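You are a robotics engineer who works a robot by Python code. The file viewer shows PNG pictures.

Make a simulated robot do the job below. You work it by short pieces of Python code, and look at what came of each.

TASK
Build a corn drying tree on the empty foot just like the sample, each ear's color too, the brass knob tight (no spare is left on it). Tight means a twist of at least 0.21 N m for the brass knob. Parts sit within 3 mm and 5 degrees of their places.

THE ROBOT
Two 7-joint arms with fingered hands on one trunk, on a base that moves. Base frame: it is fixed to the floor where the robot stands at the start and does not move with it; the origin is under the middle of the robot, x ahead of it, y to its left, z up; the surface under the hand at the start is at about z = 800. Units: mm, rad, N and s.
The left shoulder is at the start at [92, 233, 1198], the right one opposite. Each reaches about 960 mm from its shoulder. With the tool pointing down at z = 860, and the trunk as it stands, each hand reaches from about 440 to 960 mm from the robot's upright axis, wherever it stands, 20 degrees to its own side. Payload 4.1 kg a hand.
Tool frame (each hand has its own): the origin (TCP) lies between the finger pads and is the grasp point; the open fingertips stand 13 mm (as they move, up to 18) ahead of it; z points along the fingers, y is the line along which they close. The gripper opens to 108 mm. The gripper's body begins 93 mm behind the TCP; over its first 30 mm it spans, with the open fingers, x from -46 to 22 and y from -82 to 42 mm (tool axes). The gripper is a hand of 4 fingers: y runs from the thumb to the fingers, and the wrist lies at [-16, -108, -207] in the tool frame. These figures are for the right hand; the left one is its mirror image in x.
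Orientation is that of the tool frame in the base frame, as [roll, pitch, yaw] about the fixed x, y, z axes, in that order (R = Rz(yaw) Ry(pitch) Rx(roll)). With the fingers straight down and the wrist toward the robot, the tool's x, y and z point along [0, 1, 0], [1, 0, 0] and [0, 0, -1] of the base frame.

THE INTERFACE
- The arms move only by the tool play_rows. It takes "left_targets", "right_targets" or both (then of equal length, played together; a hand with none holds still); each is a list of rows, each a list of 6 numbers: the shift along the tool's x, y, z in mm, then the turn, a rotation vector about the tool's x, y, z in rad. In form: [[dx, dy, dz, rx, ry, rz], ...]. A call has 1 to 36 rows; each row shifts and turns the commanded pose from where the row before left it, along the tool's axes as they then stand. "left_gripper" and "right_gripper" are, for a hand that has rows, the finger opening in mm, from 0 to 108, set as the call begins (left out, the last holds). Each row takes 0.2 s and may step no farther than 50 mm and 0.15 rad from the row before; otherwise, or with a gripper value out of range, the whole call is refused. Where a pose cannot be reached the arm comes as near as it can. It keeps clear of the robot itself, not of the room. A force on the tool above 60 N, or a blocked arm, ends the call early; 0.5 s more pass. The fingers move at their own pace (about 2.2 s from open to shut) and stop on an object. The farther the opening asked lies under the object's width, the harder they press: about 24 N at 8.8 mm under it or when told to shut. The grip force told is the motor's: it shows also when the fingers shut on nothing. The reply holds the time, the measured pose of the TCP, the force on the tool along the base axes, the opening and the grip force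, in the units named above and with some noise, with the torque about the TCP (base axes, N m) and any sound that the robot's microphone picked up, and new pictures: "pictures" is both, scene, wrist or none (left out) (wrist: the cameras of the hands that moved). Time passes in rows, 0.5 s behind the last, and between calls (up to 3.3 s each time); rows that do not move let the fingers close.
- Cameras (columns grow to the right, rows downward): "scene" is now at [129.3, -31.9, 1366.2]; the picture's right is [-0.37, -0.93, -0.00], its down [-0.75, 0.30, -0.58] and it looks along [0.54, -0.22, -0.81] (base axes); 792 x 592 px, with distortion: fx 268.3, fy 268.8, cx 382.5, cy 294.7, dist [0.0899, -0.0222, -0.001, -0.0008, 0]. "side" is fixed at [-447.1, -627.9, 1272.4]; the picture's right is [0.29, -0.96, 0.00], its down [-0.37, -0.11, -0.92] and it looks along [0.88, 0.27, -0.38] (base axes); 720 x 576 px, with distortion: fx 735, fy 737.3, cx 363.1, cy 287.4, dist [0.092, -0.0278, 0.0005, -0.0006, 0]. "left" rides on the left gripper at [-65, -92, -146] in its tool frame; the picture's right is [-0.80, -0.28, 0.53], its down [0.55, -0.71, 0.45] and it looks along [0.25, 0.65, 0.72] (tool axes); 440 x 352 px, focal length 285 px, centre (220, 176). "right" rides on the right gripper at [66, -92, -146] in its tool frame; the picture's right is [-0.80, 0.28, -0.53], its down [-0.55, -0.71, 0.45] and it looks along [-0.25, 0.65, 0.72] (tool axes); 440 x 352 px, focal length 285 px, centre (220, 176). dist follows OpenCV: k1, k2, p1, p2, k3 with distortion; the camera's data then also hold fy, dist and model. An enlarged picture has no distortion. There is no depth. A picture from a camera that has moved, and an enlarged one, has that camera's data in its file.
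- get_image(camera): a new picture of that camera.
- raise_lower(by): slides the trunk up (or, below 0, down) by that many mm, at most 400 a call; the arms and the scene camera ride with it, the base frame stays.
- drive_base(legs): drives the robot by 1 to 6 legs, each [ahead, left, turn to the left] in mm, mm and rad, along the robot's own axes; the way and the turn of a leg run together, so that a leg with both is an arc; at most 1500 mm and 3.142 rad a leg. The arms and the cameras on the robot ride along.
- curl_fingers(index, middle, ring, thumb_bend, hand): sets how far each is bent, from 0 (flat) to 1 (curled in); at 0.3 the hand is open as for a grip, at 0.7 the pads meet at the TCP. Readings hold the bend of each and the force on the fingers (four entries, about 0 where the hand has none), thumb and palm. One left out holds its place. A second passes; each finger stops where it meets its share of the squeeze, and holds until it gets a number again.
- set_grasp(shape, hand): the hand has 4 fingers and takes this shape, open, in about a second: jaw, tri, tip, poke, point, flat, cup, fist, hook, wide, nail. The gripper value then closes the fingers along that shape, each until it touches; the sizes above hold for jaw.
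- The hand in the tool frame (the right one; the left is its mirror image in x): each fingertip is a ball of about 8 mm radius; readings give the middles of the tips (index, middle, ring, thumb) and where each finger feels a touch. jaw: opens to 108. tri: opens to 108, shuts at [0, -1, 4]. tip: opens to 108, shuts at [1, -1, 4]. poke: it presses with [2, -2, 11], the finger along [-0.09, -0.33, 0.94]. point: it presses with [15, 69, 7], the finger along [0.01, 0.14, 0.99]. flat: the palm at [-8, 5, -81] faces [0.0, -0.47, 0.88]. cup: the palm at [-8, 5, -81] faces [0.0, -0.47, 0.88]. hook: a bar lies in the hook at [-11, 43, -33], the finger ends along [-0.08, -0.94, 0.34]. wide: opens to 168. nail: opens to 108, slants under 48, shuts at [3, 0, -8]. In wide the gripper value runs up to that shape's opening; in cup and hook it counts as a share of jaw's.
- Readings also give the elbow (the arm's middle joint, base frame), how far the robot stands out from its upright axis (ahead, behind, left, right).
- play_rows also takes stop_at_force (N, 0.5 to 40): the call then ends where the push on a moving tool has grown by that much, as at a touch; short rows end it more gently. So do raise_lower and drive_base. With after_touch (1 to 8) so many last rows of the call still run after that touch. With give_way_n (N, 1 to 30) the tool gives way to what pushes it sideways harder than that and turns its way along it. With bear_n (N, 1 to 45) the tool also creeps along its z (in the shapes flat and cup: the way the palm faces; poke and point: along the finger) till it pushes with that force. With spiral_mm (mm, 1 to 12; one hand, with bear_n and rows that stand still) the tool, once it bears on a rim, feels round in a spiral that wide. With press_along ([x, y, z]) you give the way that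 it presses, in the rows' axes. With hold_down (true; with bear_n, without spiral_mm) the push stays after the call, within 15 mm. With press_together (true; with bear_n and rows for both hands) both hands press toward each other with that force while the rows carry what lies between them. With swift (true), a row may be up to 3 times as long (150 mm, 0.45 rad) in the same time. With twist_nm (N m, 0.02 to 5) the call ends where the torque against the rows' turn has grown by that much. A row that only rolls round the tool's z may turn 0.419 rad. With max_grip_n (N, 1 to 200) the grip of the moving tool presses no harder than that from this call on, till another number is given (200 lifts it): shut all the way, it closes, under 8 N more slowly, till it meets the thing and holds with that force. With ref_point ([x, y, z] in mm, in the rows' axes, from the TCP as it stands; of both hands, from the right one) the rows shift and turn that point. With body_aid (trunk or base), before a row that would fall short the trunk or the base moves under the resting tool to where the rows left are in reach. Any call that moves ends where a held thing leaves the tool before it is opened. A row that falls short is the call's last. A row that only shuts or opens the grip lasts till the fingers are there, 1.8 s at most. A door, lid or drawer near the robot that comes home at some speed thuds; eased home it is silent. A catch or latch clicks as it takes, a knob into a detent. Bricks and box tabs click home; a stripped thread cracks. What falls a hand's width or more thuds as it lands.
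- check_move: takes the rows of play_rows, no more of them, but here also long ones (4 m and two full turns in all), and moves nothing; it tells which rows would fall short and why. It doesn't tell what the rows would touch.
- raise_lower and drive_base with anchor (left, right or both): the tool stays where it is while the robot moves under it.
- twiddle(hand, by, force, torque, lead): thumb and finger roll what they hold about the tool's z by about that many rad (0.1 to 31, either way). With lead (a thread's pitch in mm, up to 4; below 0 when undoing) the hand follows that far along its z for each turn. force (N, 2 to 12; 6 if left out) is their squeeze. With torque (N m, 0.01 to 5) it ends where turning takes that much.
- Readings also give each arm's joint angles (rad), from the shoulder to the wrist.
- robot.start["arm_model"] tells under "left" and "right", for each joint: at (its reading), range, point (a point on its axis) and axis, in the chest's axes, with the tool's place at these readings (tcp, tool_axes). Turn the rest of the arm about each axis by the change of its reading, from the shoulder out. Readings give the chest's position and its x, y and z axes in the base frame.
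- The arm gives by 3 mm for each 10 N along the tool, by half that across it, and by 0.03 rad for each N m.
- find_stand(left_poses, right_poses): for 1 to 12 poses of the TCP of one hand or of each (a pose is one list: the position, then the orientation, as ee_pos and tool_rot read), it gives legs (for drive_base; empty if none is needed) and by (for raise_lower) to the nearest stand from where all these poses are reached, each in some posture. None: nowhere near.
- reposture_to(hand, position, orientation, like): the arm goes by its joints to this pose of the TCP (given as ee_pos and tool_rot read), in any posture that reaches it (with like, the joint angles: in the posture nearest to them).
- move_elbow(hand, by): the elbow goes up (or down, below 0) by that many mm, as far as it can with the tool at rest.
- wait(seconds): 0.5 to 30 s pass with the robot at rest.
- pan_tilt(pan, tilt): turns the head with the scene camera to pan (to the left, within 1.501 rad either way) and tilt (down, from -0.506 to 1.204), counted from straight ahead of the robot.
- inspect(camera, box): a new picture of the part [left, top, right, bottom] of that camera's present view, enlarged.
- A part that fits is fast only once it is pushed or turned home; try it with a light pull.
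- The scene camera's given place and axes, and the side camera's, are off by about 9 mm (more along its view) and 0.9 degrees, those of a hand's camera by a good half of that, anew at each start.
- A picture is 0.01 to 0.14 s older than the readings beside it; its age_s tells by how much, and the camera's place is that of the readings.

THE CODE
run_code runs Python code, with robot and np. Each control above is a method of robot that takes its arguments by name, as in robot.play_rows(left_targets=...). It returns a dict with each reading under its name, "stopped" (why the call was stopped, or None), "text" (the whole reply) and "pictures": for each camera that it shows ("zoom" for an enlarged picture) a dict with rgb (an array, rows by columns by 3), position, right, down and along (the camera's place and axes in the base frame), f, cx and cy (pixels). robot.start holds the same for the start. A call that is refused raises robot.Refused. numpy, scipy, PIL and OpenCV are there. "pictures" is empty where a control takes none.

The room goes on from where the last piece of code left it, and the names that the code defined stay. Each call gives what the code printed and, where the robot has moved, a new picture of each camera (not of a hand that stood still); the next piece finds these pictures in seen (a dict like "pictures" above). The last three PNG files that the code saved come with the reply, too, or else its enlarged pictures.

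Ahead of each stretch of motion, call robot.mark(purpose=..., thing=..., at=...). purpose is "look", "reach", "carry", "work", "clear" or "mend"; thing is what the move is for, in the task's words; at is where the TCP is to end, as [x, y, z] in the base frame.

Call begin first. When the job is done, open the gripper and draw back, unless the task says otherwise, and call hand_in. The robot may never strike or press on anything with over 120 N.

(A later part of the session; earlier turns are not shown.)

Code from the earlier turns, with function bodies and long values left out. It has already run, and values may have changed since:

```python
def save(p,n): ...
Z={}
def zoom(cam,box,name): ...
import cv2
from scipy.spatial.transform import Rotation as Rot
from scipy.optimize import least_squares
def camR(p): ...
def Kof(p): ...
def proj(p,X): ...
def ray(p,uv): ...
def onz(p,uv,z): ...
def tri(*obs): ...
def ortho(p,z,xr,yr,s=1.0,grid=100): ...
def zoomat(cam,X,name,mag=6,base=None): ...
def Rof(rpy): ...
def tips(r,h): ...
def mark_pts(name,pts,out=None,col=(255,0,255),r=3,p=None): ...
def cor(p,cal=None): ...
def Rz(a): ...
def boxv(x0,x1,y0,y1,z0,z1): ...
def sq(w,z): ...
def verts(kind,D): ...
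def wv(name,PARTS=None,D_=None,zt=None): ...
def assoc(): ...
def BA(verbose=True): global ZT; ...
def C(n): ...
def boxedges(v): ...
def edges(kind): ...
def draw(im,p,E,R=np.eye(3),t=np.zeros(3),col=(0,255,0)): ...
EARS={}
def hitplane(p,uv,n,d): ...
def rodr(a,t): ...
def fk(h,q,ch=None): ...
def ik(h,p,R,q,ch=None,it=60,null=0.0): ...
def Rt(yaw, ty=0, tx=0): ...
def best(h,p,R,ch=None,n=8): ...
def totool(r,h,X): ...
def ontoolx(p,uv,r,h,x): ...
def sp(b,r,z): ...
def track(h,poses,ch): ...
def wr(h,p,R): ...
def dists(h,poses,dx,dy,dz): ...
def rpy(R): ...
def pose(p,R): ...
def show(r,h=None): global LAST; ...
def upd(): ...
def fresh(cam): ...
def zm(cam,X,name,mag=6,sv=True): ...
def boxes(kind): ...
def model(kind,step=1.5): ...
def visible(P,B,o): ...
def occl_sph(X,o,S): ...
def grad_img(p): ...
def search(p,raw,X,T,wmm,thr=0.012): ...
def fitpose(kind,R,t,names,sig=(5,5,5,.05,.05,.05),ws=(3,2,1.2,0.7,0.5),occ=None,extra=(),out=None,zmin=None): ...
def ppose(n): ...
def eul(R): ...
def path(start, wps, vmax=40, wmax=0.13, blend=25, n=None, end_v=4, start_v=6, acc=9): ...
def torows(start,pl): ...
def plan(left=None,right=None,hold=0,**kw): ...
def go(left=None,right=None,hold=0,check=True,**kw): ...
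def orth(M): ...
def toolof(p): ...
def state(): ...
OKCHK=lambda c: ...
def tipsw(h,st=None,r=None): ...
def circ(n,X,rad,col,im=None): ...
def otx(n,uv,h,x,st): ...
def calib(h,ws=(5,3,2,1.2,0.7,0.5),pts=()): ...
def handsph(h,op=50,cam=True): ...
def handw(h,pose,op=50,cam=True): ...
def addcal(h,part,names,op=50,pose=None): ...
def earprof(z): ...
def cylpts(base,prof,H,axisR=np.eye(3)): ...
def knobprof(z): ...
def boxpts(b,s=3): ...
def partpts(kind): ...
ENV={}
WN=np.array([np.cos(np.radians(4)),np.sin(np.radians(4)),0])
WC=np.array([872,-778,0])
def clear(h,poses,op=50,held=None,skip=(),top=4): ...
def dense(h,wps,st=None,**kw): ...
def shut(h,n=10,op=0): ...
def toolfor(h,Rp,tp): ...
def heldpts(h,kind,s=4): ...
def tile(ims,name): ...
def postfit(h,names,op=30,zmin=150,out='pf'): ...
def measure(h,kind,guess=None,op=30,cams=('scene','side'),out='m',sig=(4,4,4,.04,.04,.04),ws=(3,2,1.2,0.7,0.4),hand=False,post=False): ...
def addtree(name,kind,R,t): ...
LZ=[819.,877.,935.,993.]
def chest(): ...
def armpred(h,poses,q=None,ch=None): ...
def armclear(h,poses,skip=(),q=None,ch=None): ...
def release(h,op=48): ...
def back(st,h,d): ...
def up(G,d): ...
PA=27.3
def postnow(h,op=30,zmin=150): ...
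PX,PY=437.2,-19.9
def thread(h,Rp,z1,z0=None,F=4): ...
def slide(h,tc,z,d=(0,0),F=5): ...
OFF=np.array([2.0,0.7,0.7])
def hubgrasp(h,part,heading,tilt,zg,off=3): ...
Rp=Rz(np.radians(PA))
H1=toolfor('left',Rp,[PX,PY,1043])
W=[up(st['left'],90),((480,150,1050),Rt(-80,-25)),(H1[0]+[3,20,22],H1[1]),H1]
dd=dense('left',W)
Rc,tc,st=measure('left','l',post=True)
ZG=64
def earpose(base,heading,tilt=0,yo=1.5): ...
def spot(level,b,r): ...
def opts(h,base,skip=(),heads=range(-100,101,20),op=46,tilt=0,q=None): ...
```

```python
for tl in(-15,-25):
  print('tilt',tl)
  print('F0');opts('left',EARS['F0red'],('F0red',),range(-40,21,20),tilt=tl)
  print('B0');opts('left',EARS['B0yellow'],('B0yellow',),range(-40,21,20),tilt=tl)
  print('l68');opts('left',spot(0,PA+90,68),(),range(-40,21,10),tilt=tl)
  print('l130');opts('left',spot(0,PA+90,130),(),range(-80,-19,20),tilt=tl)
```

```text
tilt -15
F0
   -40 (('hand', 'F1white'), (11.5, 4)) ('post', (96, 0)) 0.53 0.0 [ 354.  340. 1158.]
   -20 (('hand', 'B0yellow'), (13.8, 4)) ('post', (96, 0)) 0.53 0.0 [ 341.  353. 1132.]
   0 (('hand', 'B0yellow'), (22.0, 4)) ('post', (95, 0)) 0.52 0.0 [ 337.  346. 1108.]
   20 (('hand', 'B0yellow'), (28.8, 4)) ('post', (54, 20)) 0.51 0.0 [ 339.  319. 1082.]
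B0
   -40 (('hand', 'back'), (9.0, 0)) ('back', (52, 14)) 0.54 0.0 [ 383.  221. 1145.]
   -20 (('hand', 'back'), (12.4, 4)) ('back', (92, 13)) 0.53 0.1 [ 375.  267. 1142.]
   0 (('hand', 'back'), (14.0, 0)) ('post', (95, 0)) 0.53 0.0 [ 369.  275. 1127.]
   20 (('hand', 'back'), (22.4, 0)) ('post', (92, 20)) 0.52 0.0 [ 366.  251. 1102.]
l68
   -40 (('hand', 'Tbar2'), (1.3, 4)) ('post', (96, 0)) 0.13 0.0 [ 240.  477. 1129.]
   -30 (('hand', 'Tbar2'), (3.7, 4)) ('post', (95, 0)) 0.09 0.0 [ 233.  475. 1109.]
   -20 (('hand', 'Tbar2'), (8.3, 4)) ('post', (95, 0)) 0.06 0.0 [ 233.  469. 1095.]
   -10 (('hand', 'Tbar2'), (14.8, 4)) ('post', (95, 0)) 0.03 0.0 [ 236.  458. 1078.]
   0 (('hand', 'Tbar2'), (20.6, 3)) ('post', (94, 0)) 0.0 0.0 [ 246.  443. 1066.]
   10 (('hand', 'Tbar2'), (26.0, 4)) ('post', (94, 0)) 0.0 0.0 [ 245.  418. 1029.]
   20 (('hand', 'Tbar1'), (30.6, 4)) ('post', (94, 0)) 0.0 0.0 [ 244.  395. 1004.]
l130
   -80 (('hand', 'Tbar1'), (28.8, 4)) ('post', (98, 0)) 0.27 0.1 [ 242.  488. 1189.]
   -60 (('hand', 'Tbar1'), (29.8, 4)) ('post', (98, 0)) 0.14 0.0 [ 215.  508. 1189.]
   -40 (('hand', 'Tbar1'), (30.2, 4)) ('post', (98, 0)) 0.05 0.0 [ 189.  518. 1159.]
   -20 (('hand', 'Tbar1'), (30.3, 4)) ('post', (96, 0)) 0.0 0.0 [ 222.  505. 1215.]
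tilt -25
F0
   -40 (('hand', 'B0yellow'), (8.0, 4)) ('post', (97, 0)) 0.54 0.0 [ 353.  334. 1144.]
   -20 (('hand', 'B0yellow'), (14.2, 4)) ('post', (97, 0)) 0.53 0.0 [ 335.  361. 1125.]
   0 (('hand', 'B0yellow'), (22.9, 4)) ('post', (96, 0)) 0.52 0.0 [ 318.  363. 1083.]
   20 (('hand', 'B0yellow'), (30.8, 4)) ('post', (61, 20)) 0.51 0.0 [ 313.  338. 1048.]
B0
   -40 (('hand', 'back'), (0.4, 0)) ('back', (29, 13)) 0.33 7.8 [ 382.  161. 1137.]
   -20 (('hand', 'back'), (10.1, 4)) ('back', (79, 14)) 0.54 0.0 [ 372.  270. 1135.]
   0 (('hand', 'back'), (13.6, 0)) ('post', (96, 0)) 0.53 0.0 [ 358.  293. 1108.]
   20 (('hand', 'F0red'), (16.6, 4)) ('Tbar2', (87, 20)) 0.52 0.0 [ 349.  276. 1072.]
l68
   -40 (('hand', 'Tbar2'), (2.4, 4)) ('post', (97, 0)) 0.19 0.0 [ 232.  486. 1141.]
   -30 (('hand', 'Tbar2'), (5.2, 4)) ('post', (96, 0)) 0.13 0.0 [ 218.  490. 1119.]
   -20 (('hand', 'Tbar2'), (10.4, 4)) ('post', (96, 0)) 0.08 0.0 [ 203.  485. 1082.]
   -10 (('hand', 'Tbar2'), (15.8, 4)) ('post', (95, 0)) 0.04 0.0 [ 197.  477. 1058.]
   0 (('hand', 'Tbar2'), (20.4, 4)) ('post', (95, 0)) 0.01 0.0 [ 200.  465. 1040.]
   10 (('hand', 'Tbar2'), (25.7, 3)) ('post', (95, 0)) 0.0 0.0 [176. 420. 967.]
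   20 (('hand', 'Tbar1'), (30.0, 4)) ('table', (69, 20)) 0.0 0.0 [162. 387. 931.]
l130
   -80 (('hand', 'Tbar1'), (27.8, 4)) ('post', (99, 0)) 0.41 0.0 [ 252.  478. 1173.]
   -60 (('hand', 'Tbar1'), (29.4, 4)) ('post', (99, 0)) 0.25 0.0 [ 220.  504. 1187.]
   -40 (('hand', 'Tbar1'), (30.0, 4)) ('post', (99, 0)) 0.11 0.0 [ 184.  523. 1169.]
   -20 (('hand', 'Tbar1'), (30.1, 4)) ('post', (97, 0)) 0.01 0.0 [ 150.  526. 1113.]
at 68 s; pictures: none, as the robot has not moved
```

```python
def opts(h,base,skip=(),heads=range(-100,101,20),op=46,tilt=0,dch=(0,0,0),via=None):
    for hd in heads:
        G=earpose(base,hd,tilt);ps=[up(G,z) for z in(45,35,20,10,0)]
        c=clear(h,ps,op,skip=skip,top=1)[0]
        v=via or ((640,-150,1000),Rt(0)) if h=='right' else ((640,0,1000),Rt(-20))
        dd=dense(h,[v,ps[0],G],st=st)[::4];A=armpred(h,dd,ch=chest()+dch);k=len(dd)//2
        print('  ',hd,c[0][1],c[1][0],'mg',round(min(a[2] for a in A[k:]),2),'err',round(max(a[1] for a in A[k:])),A[-1][0],A[-1][3][3].round())
print('R l68');opts('right',spot(0,PA+90,68),(),range(10,71,15))
print('R l130');opts('right',spot(0,PA+90,130),(),range(-20,61,20))
print('R r68');opts('right',spot(0,PA-90,68),(),range(0,61,15))
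print('R r130');opts('right',spot(0,PA-90,130),(),range(0,61,30))
print('L f68');opts('left',spot(1,PA,68),(),range(-90,-29,15))
print('L f130');opts('left',spot(1,PA,130),(),range(-60,1,30))
for dch in[(0,0,0),(0,0,130),(-70,0,0)]:
    print(dch)
    print(' R n68');opts('right',spot(1,PA+180,68),(),range(-65,-4,30),dch=dch)
    print(' R n130');opts('right',spot(1,PA+180,130),(),range(-65,-4,30),dch=dch)
    print(' L n68');opts('left',spot(1,PA+180,68),(),range(-105,-44,20),dch=dch)
    print(' L n130');opts('left',spot(1,PA+180,130),(),range(-105,-44,20),dch=dch)
```

```text
R l68
   10 post 7.0 mg 0.19 err 0 [ 1.04  0.34 -1.4   2.13  0.42 -1.77  1.66] [ 343. -328. 1042.]
   25 post 10.2 mg 0.31 err 0 [ 1.03  0.41 -1.38  2.16  0.43 -1.57  1.42] [ 340. -355. 1046.]
   40 post 8.2 mg 0.31 err 0 [ 1.02  0.47 -1.35  2.16  0.49 -1.38  1.16] [ 337. -378. 1051.]
   55 post 1.7 mg 0.32 err 0 [ 1.02  0.52 -1.32  2.15  0.62 -1.21  0.88] [ 337. -395. 1060.]
   70 post -6.8 mg 0.35 err 0 [ 1.05  0.56 -1.3   2.12  0.81 -1.06  0.57] [ 341. -405. 1076.]
R l130
   -20 Tbar1 30.8 mg 0.0 err 0 [ 1.36  0.12 -1.5   1.99  0.85 -2.    2.42] [ 374. -210. 1132.]
   0 Tbar1 31.0 mg 0.01 err 0 [ 1.11  0.14 -1.38  2.04  0.49 -1.98  1.87] [ 346. -245. 1048.]
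   20 Tbar1 30.8 mg 0.24 err 0 [ 1.11  0.24 -1.39  2.11  0.47 -1.74  1.58] [ 352. -283. 1056.]
   40 Tbar1 30.8 mg 0.35 err 0 [ 1.1   0.33 -1.37  2.14  0.52 -1.48  1.26] [ 354. -318. 1063.]
   60 Tbar1 30.5 mg 0.36 err 0 [ 1.11  0.4  -1.34  2.13  0.67 -1.24  0.9 ] [ 356. -343. 1074.]
R r68
   0 post 28.6 mg 0.25 err 0 [ 0.97  0.61 -1.26  2.2   0.46 -1.73  1.61] [ 321. -431. 1057.]
   15 Tbar1 31.6 mg 0.28 err 0 [ 0.94  0.68 -1.25  2.21  0.46 -1.51  1.37] [ 310. -457. 1060.]
   30 Tbar1 31.5 mg 0.28 err 0 [ 0.93  0.74 -1.22  2.2   0.54 -1.32  1.11] [ 301. -477. 1068.]
   45 Tbar2 25.6 mg 0.31 err 0 [ 0.96  0.8  -1.18  2.2   0.72 -1.16  0.83] [ 302. -493. 1091.]
   60 Tbar2 14.5 mg 0.34 err 0 [ 0.97  0.82 -1.19  2.14  0.9  -1.    0.5 ] [ 300. -500. 1098.]
R r130
   0 Tbar1 31.9 mg 0.31 err 0 [ 0.92  0.74 -1.2   2.18  0.46 -1.6   1.51] [ 299. -478. 1064.]
   30 Tbar1 31.8 mg 0.31 err 0 [ 0.89  0.86 -1.16  2.17  0.62 -1.2   1.  ] [ 279. -518. 1082.]
   60 Tbar1 31.4 mg 0.39 err 0 [ 0.96  0.93 -1.15  2.1   1.04 -0.92  0.34] [ 281. -532. 1115.]
L f68
   -90 post 25.2 mg 0.55 err 0 [ 1.34  0.95 -1.32  1.96  1.76 -0.85 -0.39] [ 327.  402. 1228.]
   -75 Tbar2 29.9 mg 0.44 err 0 [ 1.31  0.98 -1.4   2.06  1.43 -0.73  0.06] [ 319.  413. 1223.]
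   -60 Tbar2 30.3 mg 0.37 err 0 [ 1.3   1.   -1.4   2.14  1.13 -0.8   0.52] [ 313.  420. 1220.]
   -45 Tbar2 30.7 mg 0.31 err 0 [ 1.24  0.97 -1.39  2.19  0.87 -0.93  0.9 ] [ 314.  417. 1199.]
   -30 post 26.7 mg 0.28 err 0 [ 1.23  0.93 -1.4   2.22  0.73 -1.12  1.22] [ 320.  407. 1189.]
L f130
   -60 Tbar2 30.2 mg 0.54 err 0 [ 1.32  0.99 -1.38  1.97  1.33 -0.76  0.28] [ 316.  417. 1227.]
   -30 Tbar2 31.0 mg 0.43 err 0 [ 1.27  0.97 -1.37  2.08  0.87 -1.02  1.06] [ 317.  414. 1208.]
   0 Tbar2 31.4 mg 0.42 err 0 [ 1.28  0.86 -1.39  2.09  0.73 -1.4   1.61] [ 338.  380. 1193.]
(0, 0, 0)
 R n68
   -65 Tbar2 30.4 mg 0.0 err 65 [ 1.54  0.44 -1.45  2.11  1.49 -2.01  3.  ] [ 394. -306. 1237.]
   -35 post 28.8 mg 0.0 err 0 [ 1.5   0.47 -1.54  2.36  1.14 -1.99  2.78] [ 392. -323. 1220.]
   -5 post 9.5 mg 0.0 err 0 [ 1.2   0.54 -1.43  2.44  0.65 -1.97  2.08] [ 365. -384. 1122.]
 R n130
   -65 Tbar2 30.4 mg 0.0 err 111 [ 1.5   0.53 -1.42  2.28  1.51 -2.01  3.  ] [ 389. -346. 1230.]
   -35 Tbar2 31.2 mg 0.0 err 16 [ 1.55  0.47 -1.57  2.51  1.25 -2.01  2.96] [ 393. -318. 1240.]
   -5 Tbar2 31.7 mg 0.0 err 53 [ 1.26  0.54 -1.47  2.51  0.77 -2.01  2.19] [ 372. -376. 1142.]
 L n68
   -105 post 23.0 mg 0.27 err 0 [ 1.36  0.87 -1.41  2.23  1.62 -0.79 -0.28] [ 343.  376. 1224.]
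   -85 post 22.8 mg 0.16 err 0 [ 1.36  0.92 -1.43  2.35  1.23 -0.78  0.32] [ 333.  393. 1229.]
   -65 post 20.0 mg 0.08 err 0 [ 1.25  0.89 -1.44  2.42  0.83 -0.96  0.83] [ 330.  393. 1188.]
   -45 post 14.0 mg 0.03 err 0 [ 1.23  0.83 -1.46  2.47  0.63 -1.22  1.25] [ 338.  376. 1171.]
 L n130
   -105 Tbar2 29.1 mg 0.14 err 0 [ 1.38  0.82 -1.47  2.36  1.39 -0.76 -0.  ] [ 353.  357. 1220.]
   -85 Tbar2 29.7 mg 0.05 err 0 [ 1.34  0.84 -1.45  2.47  1.03 -0.86  0.56] [ 346.  369. 1211.]
   -65 Tbar2 30.1 mg 0.0 err 0 [ 1.6   0.8  -1.9   2.48  0.47 -0.8   1.36] [ 361.  332. 1284.]
   -45 Tbar2 30.7 mg 0.0 err 8 [ 0.58  0.23 -0.91  2.51  0.4  -1.96  0.68] [227. 230. 911.]
(0, 0, 130)
 R n68
   -65 Tbar2 30.4 mg 0.0 err 46 [ 1.24  0.34 -1.58  2.    1.12 -2.01  3.  ] [ 373. -307. 1237.]
   -35 post 28.8 mg 0.0 err 0 [ 1.21  0.39 -1.71  2.18  0.76 -1.97  2.69] [ 367. -328. 1227.]
   -5 post 9.5 mg 0.03 err 0 [ 0.65  0.39 -1.33  2.17  0.06 -1.9   1.61] [ 240. -382. 1064.]
 R n130
   -65 Tbar2 30.4 mg 0.0 err 89 [ 1.16  0.44 -1.58  2.17  1.07 -2.01  3.  ] [ 361. -352. 1221.]
   -35 Tbar2 31.2 mg 0.0 err 0 [ 1.27  0.41 -1.82  2.37  0.82 -2.    2.91] [ 374. -330. 1249.]
   -5 Tbar2 31.7 mg 0.0 err 0 [ 0.84  0.52 -1.61  2.4   0.19 -1.97  1.97] [ 289. -414. 1127.]
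 L n68
   -105 post 23.0 mg 0.38 err 0 [ 1.27  0.76 -1.67  2.09  1.4  -0.58 -0.31] [ 349.  354. 1299.]
   -85 post 22.8 mg 0.3 err 0 [ 1.15  0.82 -1.59  2.21  0.92 -0.68  0.32] [ 327.  383. 1270.]
   -65 post 20.0 mg 0.23 err 0 [ 0.98  0.78 -1.52  2.23  0.55 -0.88  0.75] [ 302.  387. 1212.]
   -45 post 14.0 mg 0.2 err 0 [ 0.9   0.72 -1.5   2.27  0.33 -1.15  1.12] [ 292.  374. 1178.]
 L n130
   -105 Tbar2 29.1 mg 0.27 err 0 [ 1.23  0.71 -1.7   2.2   1.1  -0.61 -0.01] [ 351.  341. 1276.]
   -85 Tbar2 29.7 mg 0.2 err 0 [ 1.09  0.74 -1.6   2.3   0.72 -0.8   0.5 ] [ 327.  365. 1238.]
   -65 Tbar2 30.1 mg 0.15 err 0 [ 0.93  0.69 -1.58  2.3   0.39 -1.01  0.87] [ 300.  363. 1179.]
   -45 Tbar2 30.7 mg 0.12 err 0 [ 0.88  0.62 -1.58  2.34  0.23 -1.3   1.22] [ 295.  344. 1154.]
(-70, 0, 0)
 R n68
   -65 Tbar2 30.4 mg 0.0 err 3 [ 1.55  0.42 -1.48  2.    1.42 -2.01  3.  ] [ 324. -300. 1238.]
   -35 post 28.8 mg 0.0 err 0 [ 1.4   0.5  -1.46  2.17  1.   -1.99  2.51] [ 317. -344. 1190.]
   -5 post 9.5 mg 0.06 err 0 [ 1.1   0.54 -1.27  2.25  0.58 -1.9   1.8 ] [ 280. -392. 1089.]
 R n130
   -65 Tbar2 30.4 mg 0.0 err 49 [ 1.52  0.51 -1.46  2.16  1.45 -2.01  3.  ] [ 321. -336. 1237.]
   -35 Tbar2 31.2 mg 0.0 err 0 [ 1.46  0.56 -1.51  2.39  1.1  -2.01  2.7 ] [ 316. -360. 1215.]
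   -5 Tbar2 31.7 mg 0.0 err 0 [ 1.11  0.6  -1.31  2.47  0.63 -2.    1.94] [ 278. -414. 1103.]
 L n68
   -105 post 23.0 mg 0.52 err 0 [ 1.38  0.82 -1.37  1.98  1.81 -0.86 -0.53] [ 283.  357. 1223.]
   -85 post 22.8 mg 0.38 err 0 [ 1.44  0.89 -1.47  2.14  1.47 -0.71  0.08] [ 273.  375. 1252.]
   -65 post 20.0 mg 0.28 err 0 [ 1.37  0.89 -1.51  2.22  0.99 -0.79  0.69] [ 270.  382. 1224.]
   -45 post 14.0 mg 0.22 err 0 [ 1.34  0.85 -1.51  2.27  0.74 -1.02  1.16] [ 274.  373. 1208.]
 L n130
   -105 Tbar2 29.1 mg 0.35 err 0 [ 1.42  0.8  -1.45  2.15  1.64 -0.75 -0.28] [ 289.  346. 1234.]
   -85 Tbar2 29.7 mg 0.24 err 0 [ 1.45  0.85 -1.51  2.27  1.23 -0.72  0.35] [ 280.  362. 1247.]
   -65 Tbar2 30.1 mg 0.16 err 0 [ 1.34  0.82 -1.53  2.33  0.81 -0.89  0.89] [ 279.  363. 1203.]
   -45 Tbar2 30.7 mg 0.11 err 0 [ 1.34  0.77 -1.54  2.38  0.65 -1.16  1.32] [ 287.  345. 1197.]
at 68 s; pictures: none, as the robot has not moved
```

```python
st=state()
GA=hubgrasp('right','A',45,25,23)
WL=[back(st,'left',80),((540,150,1000),Rt(-55,-12)),((550,300,1000),Rt(-45,0))]
dd=dense('left',WL);print(clear('left',dd,50),armclear('left',dd[::2]))
print(clear('right',dense('right',[up(GA,25),GA]),48))
robot.mark(purpose='clear',thing='long crossbar',at=[550,300,1000])
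release('left',50)
r=go(left=WL,right=[up(GA,25),GA],blend=15)
print(state()['right'][0]-GA[0])
```

```text
[(('hand', 'Tbar2'), (5.2, 0)), (('hand', 'post'), (14.3, 0)), (('hand', 'Tsp1'), (15.5, 0)), (('hand', 'Tbar1'), (38.2, 0))] ([('post', (98, 0)), ('Tbar2', (137, 0)), ('Tsp1', (185, 0))], 'margin', np.float64(0.52), 'err', np.float64(0.0), 'end q', array([ 1.12,  1.44, -1.17,  1.93,  1.69, -0.78, -0.09]), 'elbow', array([ 180.,  528., 1259.]))
[(('hand', 'table'), (5.2, 7)), (('hand', 'sign'), (6.8, 7)), (('hand', 'A'), (9.0, 7)), (('hand', 'sample'), (59.1, 7))]
14 rows
t 73.7 stopped: None
  left [551.0, 302.3, 1000.9] [3.139, 0.002, 0.78] F [-0.4, -0.9, 0.1] T [-0.01, 0.01, -0.04] open 49.7 grip 0.0 ff [0.1, 0.0, 0.0, 0.0, 0.1, 0.1]
    q [1.101, 1.454, -1.168, 1.923, 1.676, -0.759, -0.108] elbow [169.2, 531.4, 1266.4] tips [[-9.7, 31.8, 4.9], [10.0, 32.5, 4.4], [27.2, -6.4, -60.1], [2.9, -32.5, 2.9]]
  right [443.2, -258.3, 823.2] [-3.14, -0.434, 2.357] F [-0.7, -0.5, -0.1] T [0.01, 0.01, 0.01] open 47.6 grip 0.0 ff [0.1, 0.0, 0.0, 0.0, 0.1, 0.0]
    q [0.585, 1.119, -0.913, 1.979, 1.524, -0.742, 0.07] elbow [165.0, -602.4, 1090.8] tips [[8.7, 31.6, 5.6], [-9.5, 31.6, 3.8], [-26.7, -7.5, -60.0], [-3.6, -31.9, 3.3]]
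    left joints allow a turn about the tool's z of [2.967, -2.793]
    right joints allow a turn about the tool's z of [2.618, -3.142]
[ 0.25  2.27 -0.41]
at 74 s; pictures: scene, right, left, side
```

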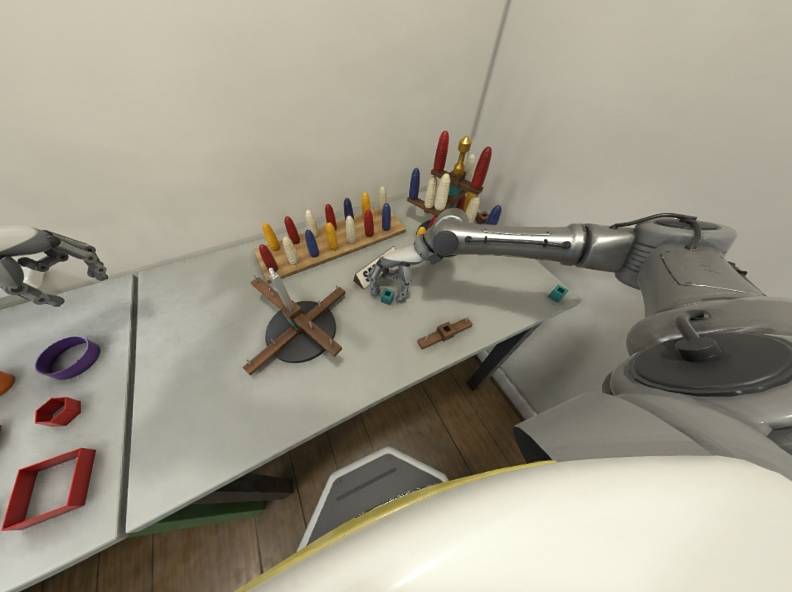

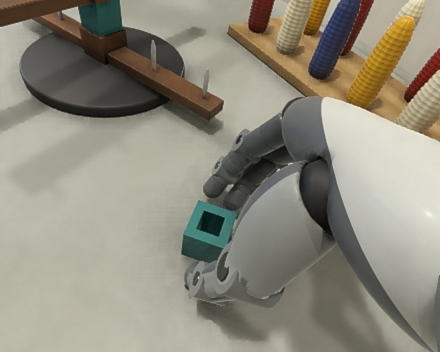

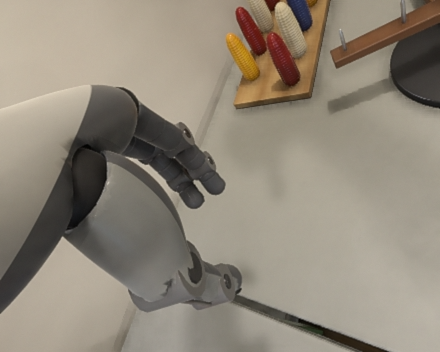

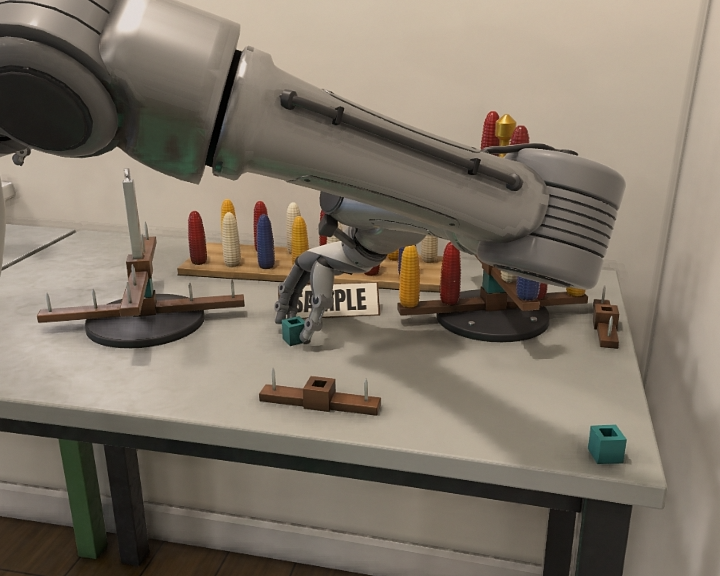

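```python
def gate(h,W,op,held=None,skip=(),mn=3,start=0,st=None):
    dd=dense(h,W,st=st,blend=BL[0]);c=clear(h,dd[start:],op,held,skip);a=armclear(h,dd[::2]);print(c,a)
    assert c[0][1][0]>mn and a[0][0][1][0]>10 and a[4]<2,'too tight'
BL=[25]
robot.mark(purpose='reach',thing='teal spacer',at=GA[0].tolist())
r=shut('right',10)
Rg,tg=ppose('A')
Rc,tc,st=measure('right','sp',(Rg@Rz(np.pi/2),tg),op=26,hand=True,out=None)
del ENV['A']
Rp=Rz(np.radians(PA));H1=toolfor('right',Rp,[PX,PY,1043])
W=[up(st['right'],80),((450,-170,1055),Rt(33,25)),(H1[0]+[3,-20,20],H1[1]),H1]
gate('right',W,28,heldpts('right','sp'),start=2)
robot.mark(purpose='carry',thing='teal spacer',at=H1[0].tolist())
r=go(right=W)
Rc,tc,st=measure('right','sp',op=26,post=True)
```

```text
t 75.2 stopped: None
  right [443.2, -258.4, 823.3] [-3.14, -0.434, 2.357] F [0.6, 0.2, 0.9] T [0.05, 0.0, 0.0] open 21.8 grip 10.2 ff [4.9, 2.9, 0.1, 0.1, 7.9, 0.0]
    q [0.585, 1.119, -0.913, 1.979, 1.524, -0.742, 0.07] elbow [165.0, -602.4, 1090.8] tips [[8.7, 16.1, 5.2], [-8.9, 18.1, 4.4], [-26.8, -6.7, -61.9], [-1.4, -23.2, 3.1]]
    left_mean force [-0.23, 0.01, 0.13]
    right_mean force [-0.05, -0.22, 0.09]
    right_touch [[9.1, 10.7, 5.2], [-9.1, 12.2, 3.7], None, [0.1, -15.2, 2.7]]
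    right joints allow a turn about the tool's z of [2.618, -3.142]
part [ 441.02 -258.49  800.62] [-0.75  0.11 48.39] {'mscene': (171, 0.06), 'mside': (166, 0.05), 'mh': (28, 0.15)} in hand [-8.4  -3.42 20.37]
[(('held', 'post'), (7.5, 49)), (('hand', 'post'), (18.5, 49)), (('hand', 'sign'), (20.8, 0)), (('held', 'table'), (23.6, 0))] ([('sample', (78, 0)), ('rwall', (146, 6)), ('S1', (151, 0))], 'margin', np.float64(0.16), 'err', np.float64(0.0), 'end q', array([ 1.09,  0.81, -0.95,  2.33,  0.96, -1.24,  1.42]), 'elbow', array([ 325., -484., 1141.]))
14 rows
t 79.3 stopped: None
  right [440.0, -20.8, 1066.2] [-3.14, -0.449, 1.991] F [0.2, -0.3, 0.3] T [-0.02, -0.02, -0.01] open 21.5 grip 10.3 ff [6.4, 3.8, 0.1, 0.1, 10.2, 0.0]
    q [1.065, 0.789, -0.951, 2.328, 0.932, -1.241, 1.407] elbow [320.1, -479.2, 1134.4] tips [[9.6, 16.0, 5.0], [-8.9, 18.1, 4.4], [-26.6, -4.1, -70.2], [-1.4, -23.2, 3.1]]
    right_touch [[9.0, 10.6, 3.8], [-10.0, 11.9, 4.3], None, [-0.4, -17.1, 3.1]]
    right joints allow a turn about the tool's z of [1.745, -4.189]
part [ 438.9   -20.28 1043.97] [-0.12 -0.26 27.83] {'mscene': (161, 0.05), 'mside': (111, 0.1)} in hand [-7.   -1.72 20.29]
at 79 s; pictures: scene, right, side, m.png
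```

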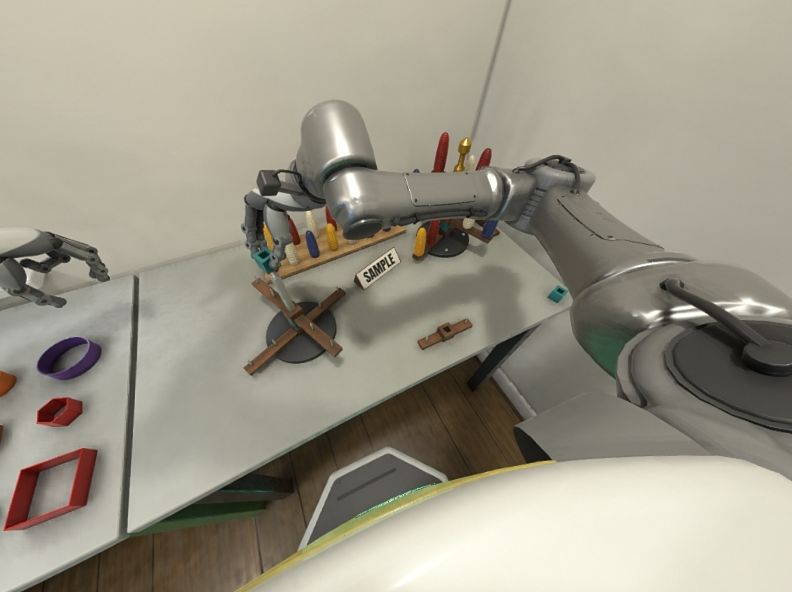

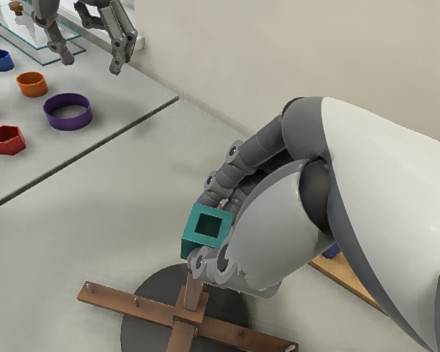

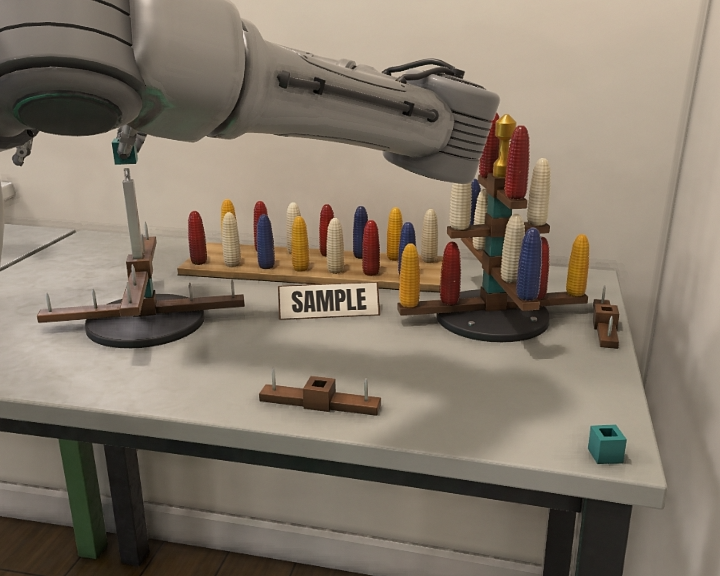

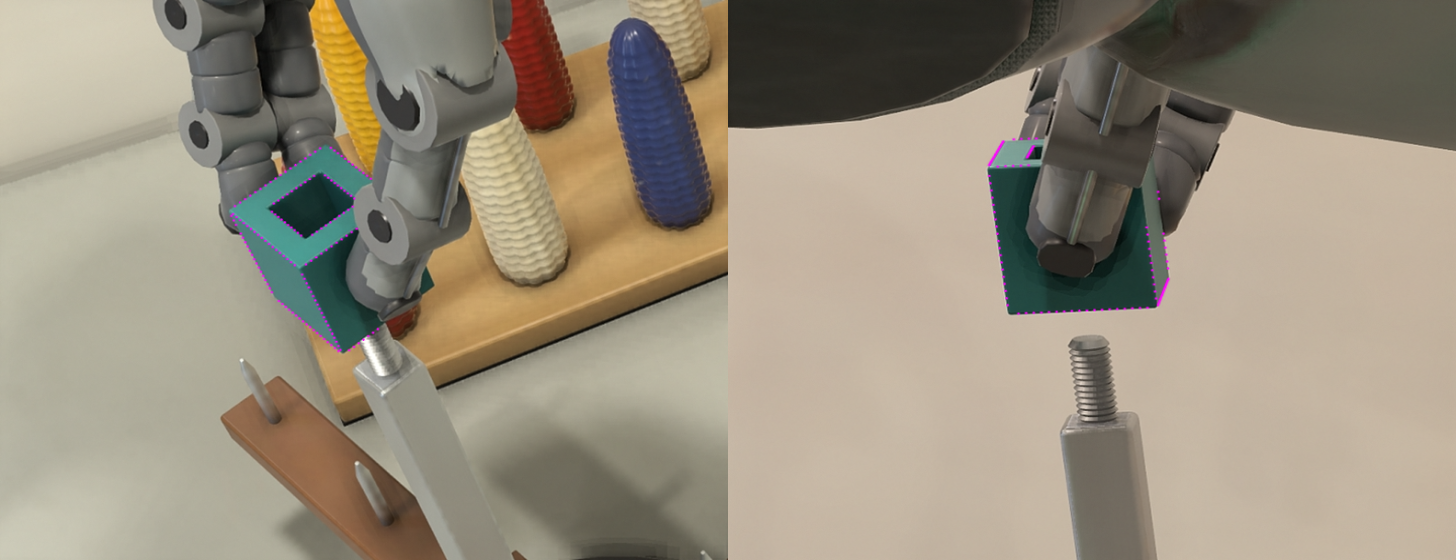

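```python
tp=postnow('right')
r=thread('right',Rp,902.5,F=5)
Rc,tc,st=measure('right','sp',op=26,post=True)
```

```text
post [436.91 -20.07 800.97] {'mscene': (89, 0.07), 'mside': (62, 0.15)}
29 rows
t 85.6 stopped: None
  right [438.8, -20.9, 926.5] [-3.14, -0.45, 1.984] F [2.7, 1.0, 2.7] T [0.04, -0.01, -0.01] open 20.4 grip 9.9 ff [8.0, 4.3, 0.1, 0.1, 10.0, 0.0]
    q [0.817, 0.719, -1.107, 2.222, 0.614, -1.091, 1.333] elbow [274.5, -483.2, 1042.0] tips [[9.3, 15.9, 4.8], [-9.0, 18.3, 5.1], [-26.6, -4.1, -70.2], [-1.5, -22.4, 3.2]]
    right_touch [[9.3, 11.4, 4.2], [-9.4, 11.7, 4.6], None, [-1.1, -15.8, 3.4]]
    right joints allow a turn about the tool's z of [1.745, -0.698]
part [436.82 -19.6  904.69] [-0.1  -0.37 27.49] {'mscene': (136, 0.08), 'mside': (107, 0.05)} in hand [-7.24 -1.29 21.57]
at 86 s; pictures: scene, right, side, pf.png, m.png
```

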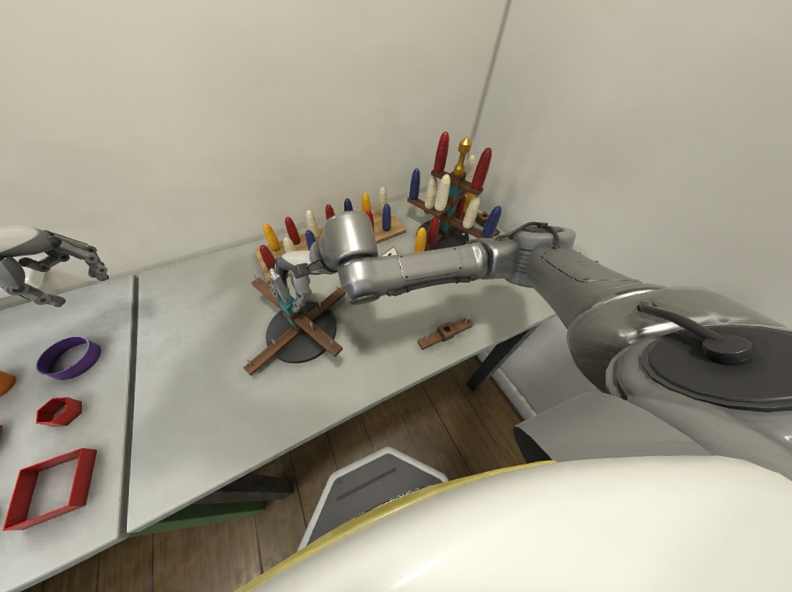

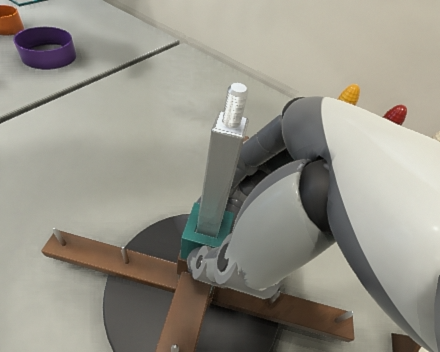

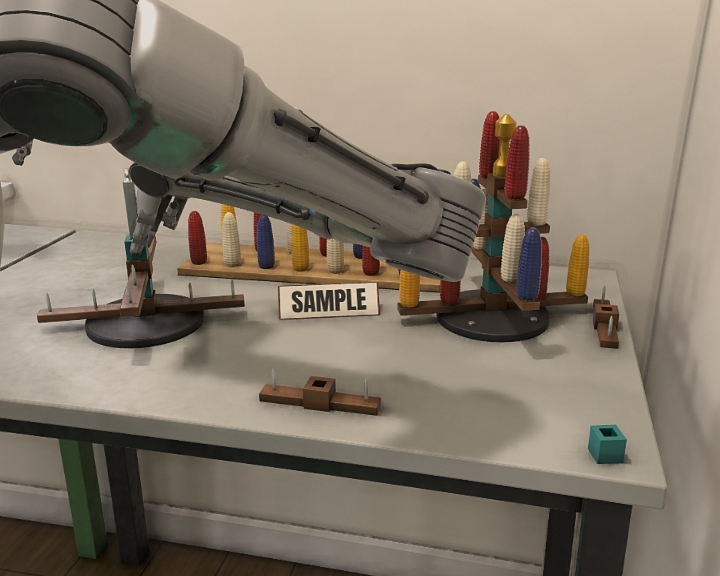

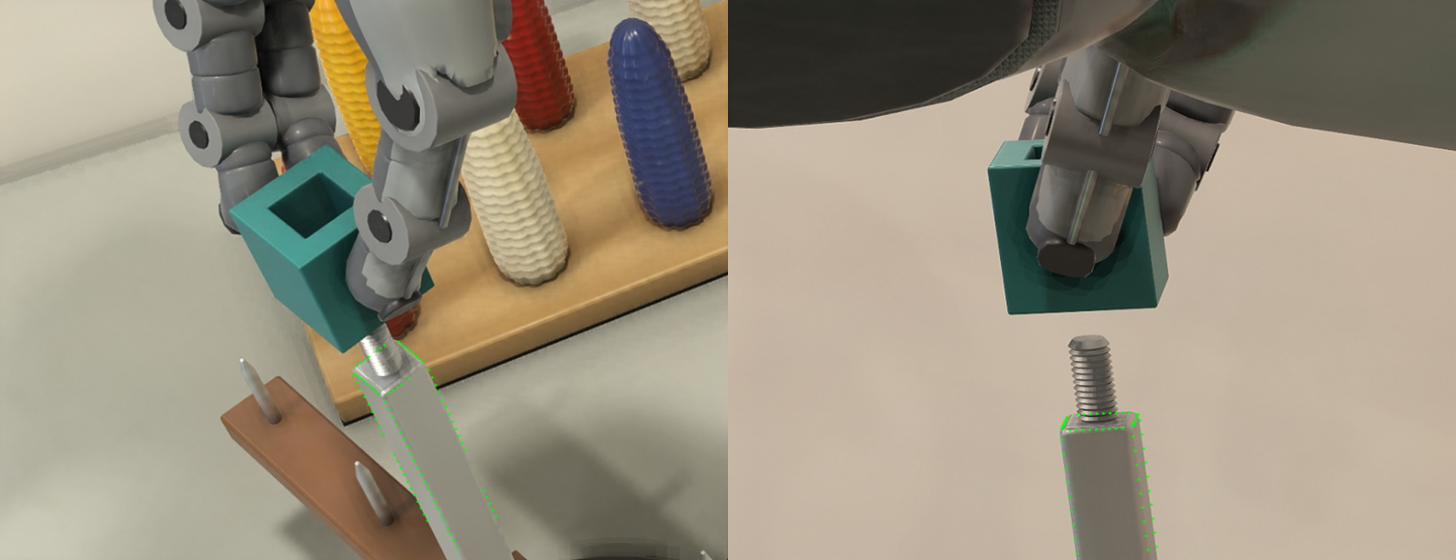

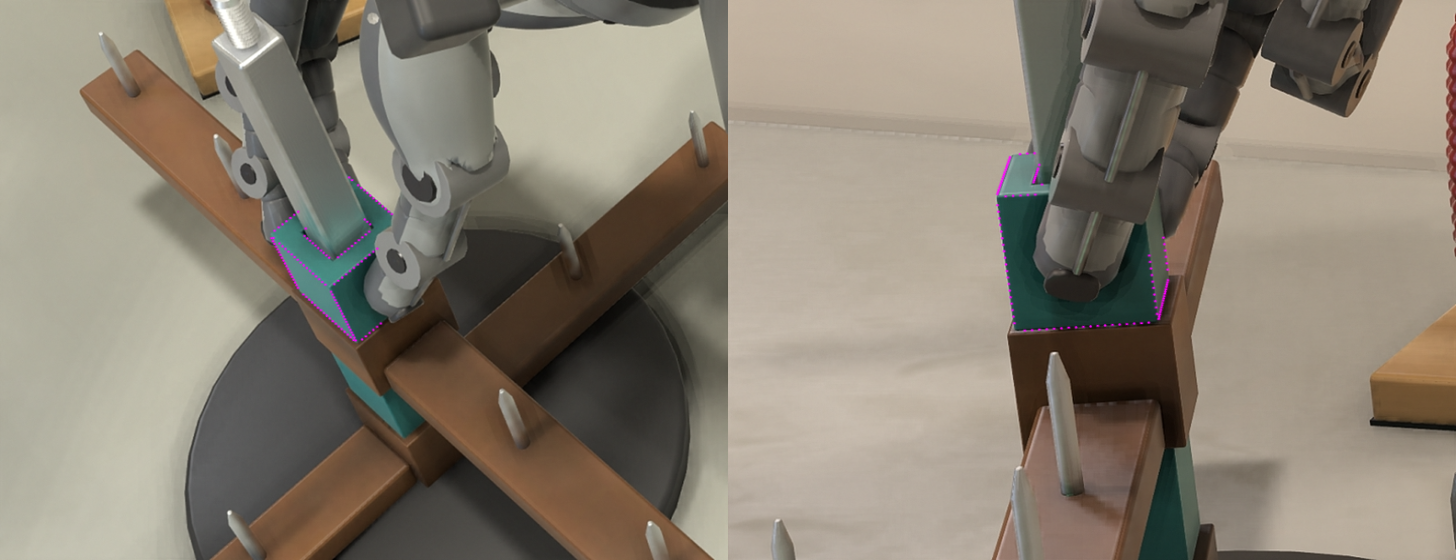

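```python
addtree('sp2','sp',Rz(np.radians(PA)),[PX,PY,904.7]);LZ=[818.9,876.8,934.7,992.6]
for nm,box in[('w1',[560,220,720,350]),('w2',[150,470,290,576])]:
    r=robot.inspect(camera='side',box=box);q=r['pictures']['zoom'];q['cam']='side';Z[nm]=q;save(q,nm+'.png')
zm('scene',[885,-780,1000],'w3',4)
```

```text
at 86 s; pictures: w1.png, w2.png, w3.png
```

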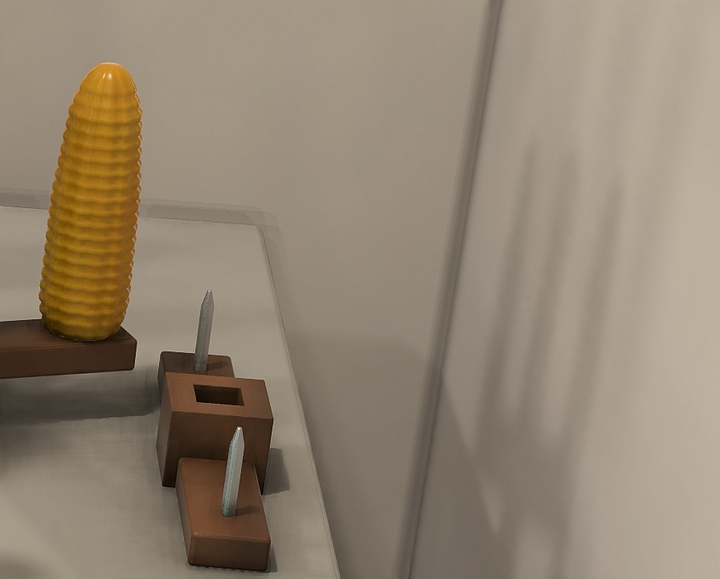

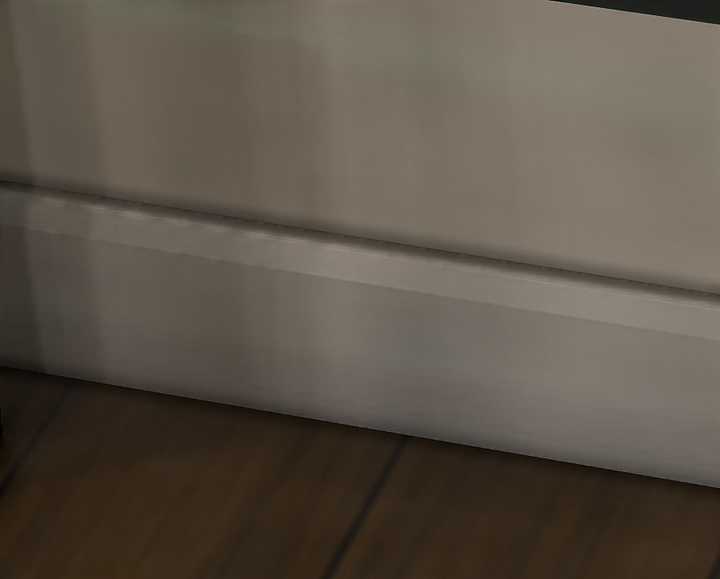

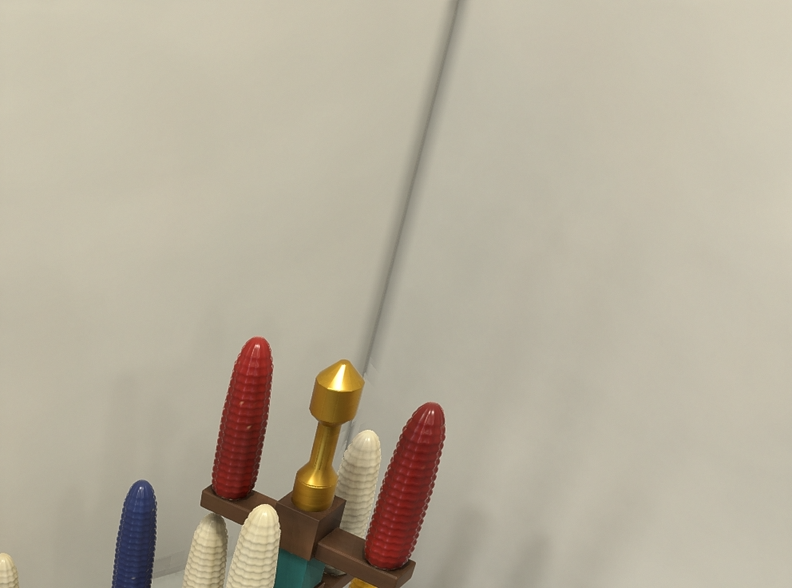

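```python
a=ray(C('w3'),[(458,0),(367,360)]);b=ray(C('w1'),[(494,0),(409,578)])
for ra in a:
  for rb in b:
    t=np.linalg.solve(np.c_[ra[:2],-rb[:2]],(C('w1')['position']-C('w3')['position'])[:2]);print('corner',(C('w3')['position']+ra*t[0])[:2])
P=onz(C('w2'),[(0,366),(719,488)],0);print('skirting foot',P,(P-WC)@WN)
P=onz(C('w1'),[(0,207),(255,225)],800.5);print('table back',P,(P-WC)@WN)
P=onz(C('rk'),[(0,355),(740,125)],800.5);print('table back',P,(P-WC)@WN)
```

```text
corner [ 896.74 -775.87]
corner [ 900.74 -779.17]
corner [ 896.18 -775.8 ]
corner [ 900.17 -779.11]
skirting foot [[816.32 309.47   0.  ]
 [839.47 -54.03   0.  ]] [20.32 18.05]
table back [[ 852.63 -599.45  800.5 ]
 [ 860.28 -697.38  800.5 ]] [-6.87 -6.07]
table back [[ 815.24   66.78  800.5 ]
 [ 857.9  -529.66  800.5 ]] [2.31 3.25]
at 86 s; pictures: none, as the robot has not moved
```

```python
from scipy.spatial import ConvexHull
WC=np.array([896.,-777,0])
EPZ=np.array([0,1.5,4,10,25,40,55,65,75,82,88,93,96.]);EPR=np.array([10.8,12.0,13.2,13.9,14.0,13.9,13.4,12.8,11.8,10.5,8.6,6.0,3.0])
def revpts(zs,rs,nz=60,na=72):
    z=np.unique(np.r_[zs,np.linspace(zs[0],zs[-1],nz)]);r=np.interp(z,zs,rs);a=np.linspace(0,2*np.pi,na,endpoint=False)
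    return np.stack([np.outer(r,np.cos(a)),np.outer(r,np.sin(a)),np.outer(z,np.ones(na))],-1).reshape(-1,3)
def outline(p,Q,R,t,n=130):
    uv=proj(p,Q@R.T+t);hv=ConvexHull(uv).vertices;hv=np.r_[hv,hv[0]];s=np.r_[0,np.cumsum(np.linalg.norm(np.diff(uv[hv],axis=0),axis=1))]
    ss=np.linspace(0,s[-1],n,endpoint=False);f=lambda x:np.stack([np.interp(x%s[-1],s,Q[hv,k]) for k in range(3)],1)
    P=f(ss);e=s[-1]/n*0.7;d=proj(p,f(ss+e)@R.T+t)-proj(p,f(ss-e)@R.T+t);d/=np.linalg.norm(d,axis=1,keepdims=True)
    Rc=camR(p);T=d[:,:1]*Rc[0]+d[:,1:]*Rc[1];return P,T
def fitrev(pieces,R,t,names,sig=(4,4,3,.05,.05),ws=(3.5,2.5,1.6,1.1),occ=None,out=None,zr=None,ret=False,masks={}):
    x=np.zeros(5+len(names));sig=np.r_[sig,[0.25]*len(names)]
    def ps(x): return Rot.from_rotvec([x[3],x[4],0]).as_matrix()@R,t+x[:3]
    for w in ws:
        Rc,tc=ps(x);M=[]
        for n in names:
            p=C(n);PP=[];TT=[]
            for Q,(z0,z1) in pieces:
                P,T=outline(p,Q,Rc,tc);k=(P[:,2]>=z0)&(P[:,2]<=z1);PP.append(P[k]);TT.append(T[k])
            P=np.concatenate(PP);T=np.concatenate(TT);X=P@Rc.T+tc
            oc=occ if occ is None else occ[np.linalg.norm(occ[:,:3]-p['position'],axis=1)>occ[:,3]+8]
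            v=occl_sph(X,p['position'],oc)
            if n in masks:v&=masks[n](proj(p,X))
            if v.sum()<3:M.append((p,P[:0],np.zeros((0,2)),np.zeros((0,2)),1,n));continue
            m,nn,ok,pm=search(p,Z[n],X[v],T[v],w,0.015);M.append((p,P[v][ok],m[ok],nn[ok],pm,n))
        def res(x):
            Rc,tc=ps(x);return [(((proj(p,Q@Rc.T+tc)-m)*nn).sum(1)/pm-x[5+i]) if len(Q) else np.zeros(0) for i,(p,Q,m,nn,pm,n) in enumerate(M)]
        sc=max(0.4,w/3)
        def f(x):
            r=np.concatenate(res(x))/sc;return np.r_[np.sign(r)*np.sqrt(np.log1p(r*r))*0.7,x/sig]
        s=least_squares(f,x,x_scale=sig);x=s.x
    sd=np.sqrt(np.diag(np.linalg.inv(s.jac.T@s.jac)))
    Rc,tc=ps(x);info={M[i][5]:(len(r),round(float(np.median(np.abs(r))),2),round(float(x[5+i]),2)) for i,r in enumerate(res(x)) if len(r)};info['sd']=sd[:3].round(2).tolist()
    if out:
        ims=[]
        for p,Q,m,nn,pm,n in M:
            im=Z[n]['rgb'].copy()
            if len(Q):
              for u,v in proj(p,Q@Rc.T+tc):cv2.circle(im,(int(u*16),int(v*16)),14,(0,255,0),-1,cv2.LINE_AA,4)
            ims.append(im)
        tile(ims,out)
    if ret:return Rc,tc,info,[(Q[:,2],r) for (p,Q,m,nn,pm,n),r in zip(M,res(x))]
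    return Rc,tc,info
EARM=[(revpts(EPZ,EPR),(-1,97))]
allr=[]
for k in['F0red','F2blue','F3yellow','F4white','F5red','F1white']:
    Rc,tc,info,rr=fitrev(EARM,np.eye(3),EARS[k],['rk','s3']+(['er'] if k[1] in'234' else []),ret=True,out='e'+k[:2] if k[1] in'34' else None);allr+=rr
    print(k,tc-EARS[k],np.degrees(Rc[:2,2]),info)
z=np.concatenate([a for a,b in allr]);r=np.concatenate([b for a,b in allr])
print([(zz,round(float(np.median(r[np.abs(z-zz)<max(1,min(zz,96-zz)/4)])),2)) for zz in EPZ])
```

```text
F0red [-0.82  0.44  1.78] [-0.89 -0.31] {'rk': (130, 0.25, 0.16), 's3': (130, 0.16, 0.32), 'sd': [0.27, 0.14, 0.2]}
F2blue [0.54 0.7  1.03] [-1.32 -0.2 ] {'rk': (127, 0.2, 0.62), 's3': (130, 0.22, 0.58), 'er': (130, 0.3, 0.47), 'sd': [0.26, 0.12, 0.13]}
F3yellow [-0.54  0.94  0.69] [ 0.66 -0.17] {'rk': (130, 0.22, 0.14), 's3': (130, 0.34, 0.45), 'er': (130, 0.27, 0.29), 'sd': [0.25, 0.1, 0.15]}
F4white [0.3  0.51 1.08] [-0.69 -0.05] {'rk': (130, 0.19, 0.65), 's3': (129, 0.27, 0.57), 'er': (128, 0.3, 0.46), 'sd': [0.25, 0.1, 0.13]}
F5red [-0.32  0.57  1.81] [-0.57 -0.  ] {'rk': (130, 0.27, 0.23), 's3': (130, 0.24, 0.45), 'sd': [0.27, 0.12, 0.17]}
F1white [0.62 0.95 1.6 ] [-1.41 -0.42] {'rk': (130, 0.2, 0.68), 's3': (130, 0.24, 0.4), 'sd': [0.28, 0.13, 0.17]}
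[(np.float64(0.0), -0.17), (np.float64(1.5), -0.27), (np.float64(4.0), -0.27), (np.float64(10.0), 0.05), (np.float64(25.0), 0.15), (np.float64(40.0), 0.23), (np.float64(55.0), 0.09), (np.float64(65.0), -0.11), (np.float64(75.0), 0.0), (np.float64(82.0), 0.18), (np.float64(88.0), 0.01), (np.float64(93.0), -0.16), (np.float64(96.0), -0.55)]
at 86 s; pictures: eF3.png, eF4.png
```

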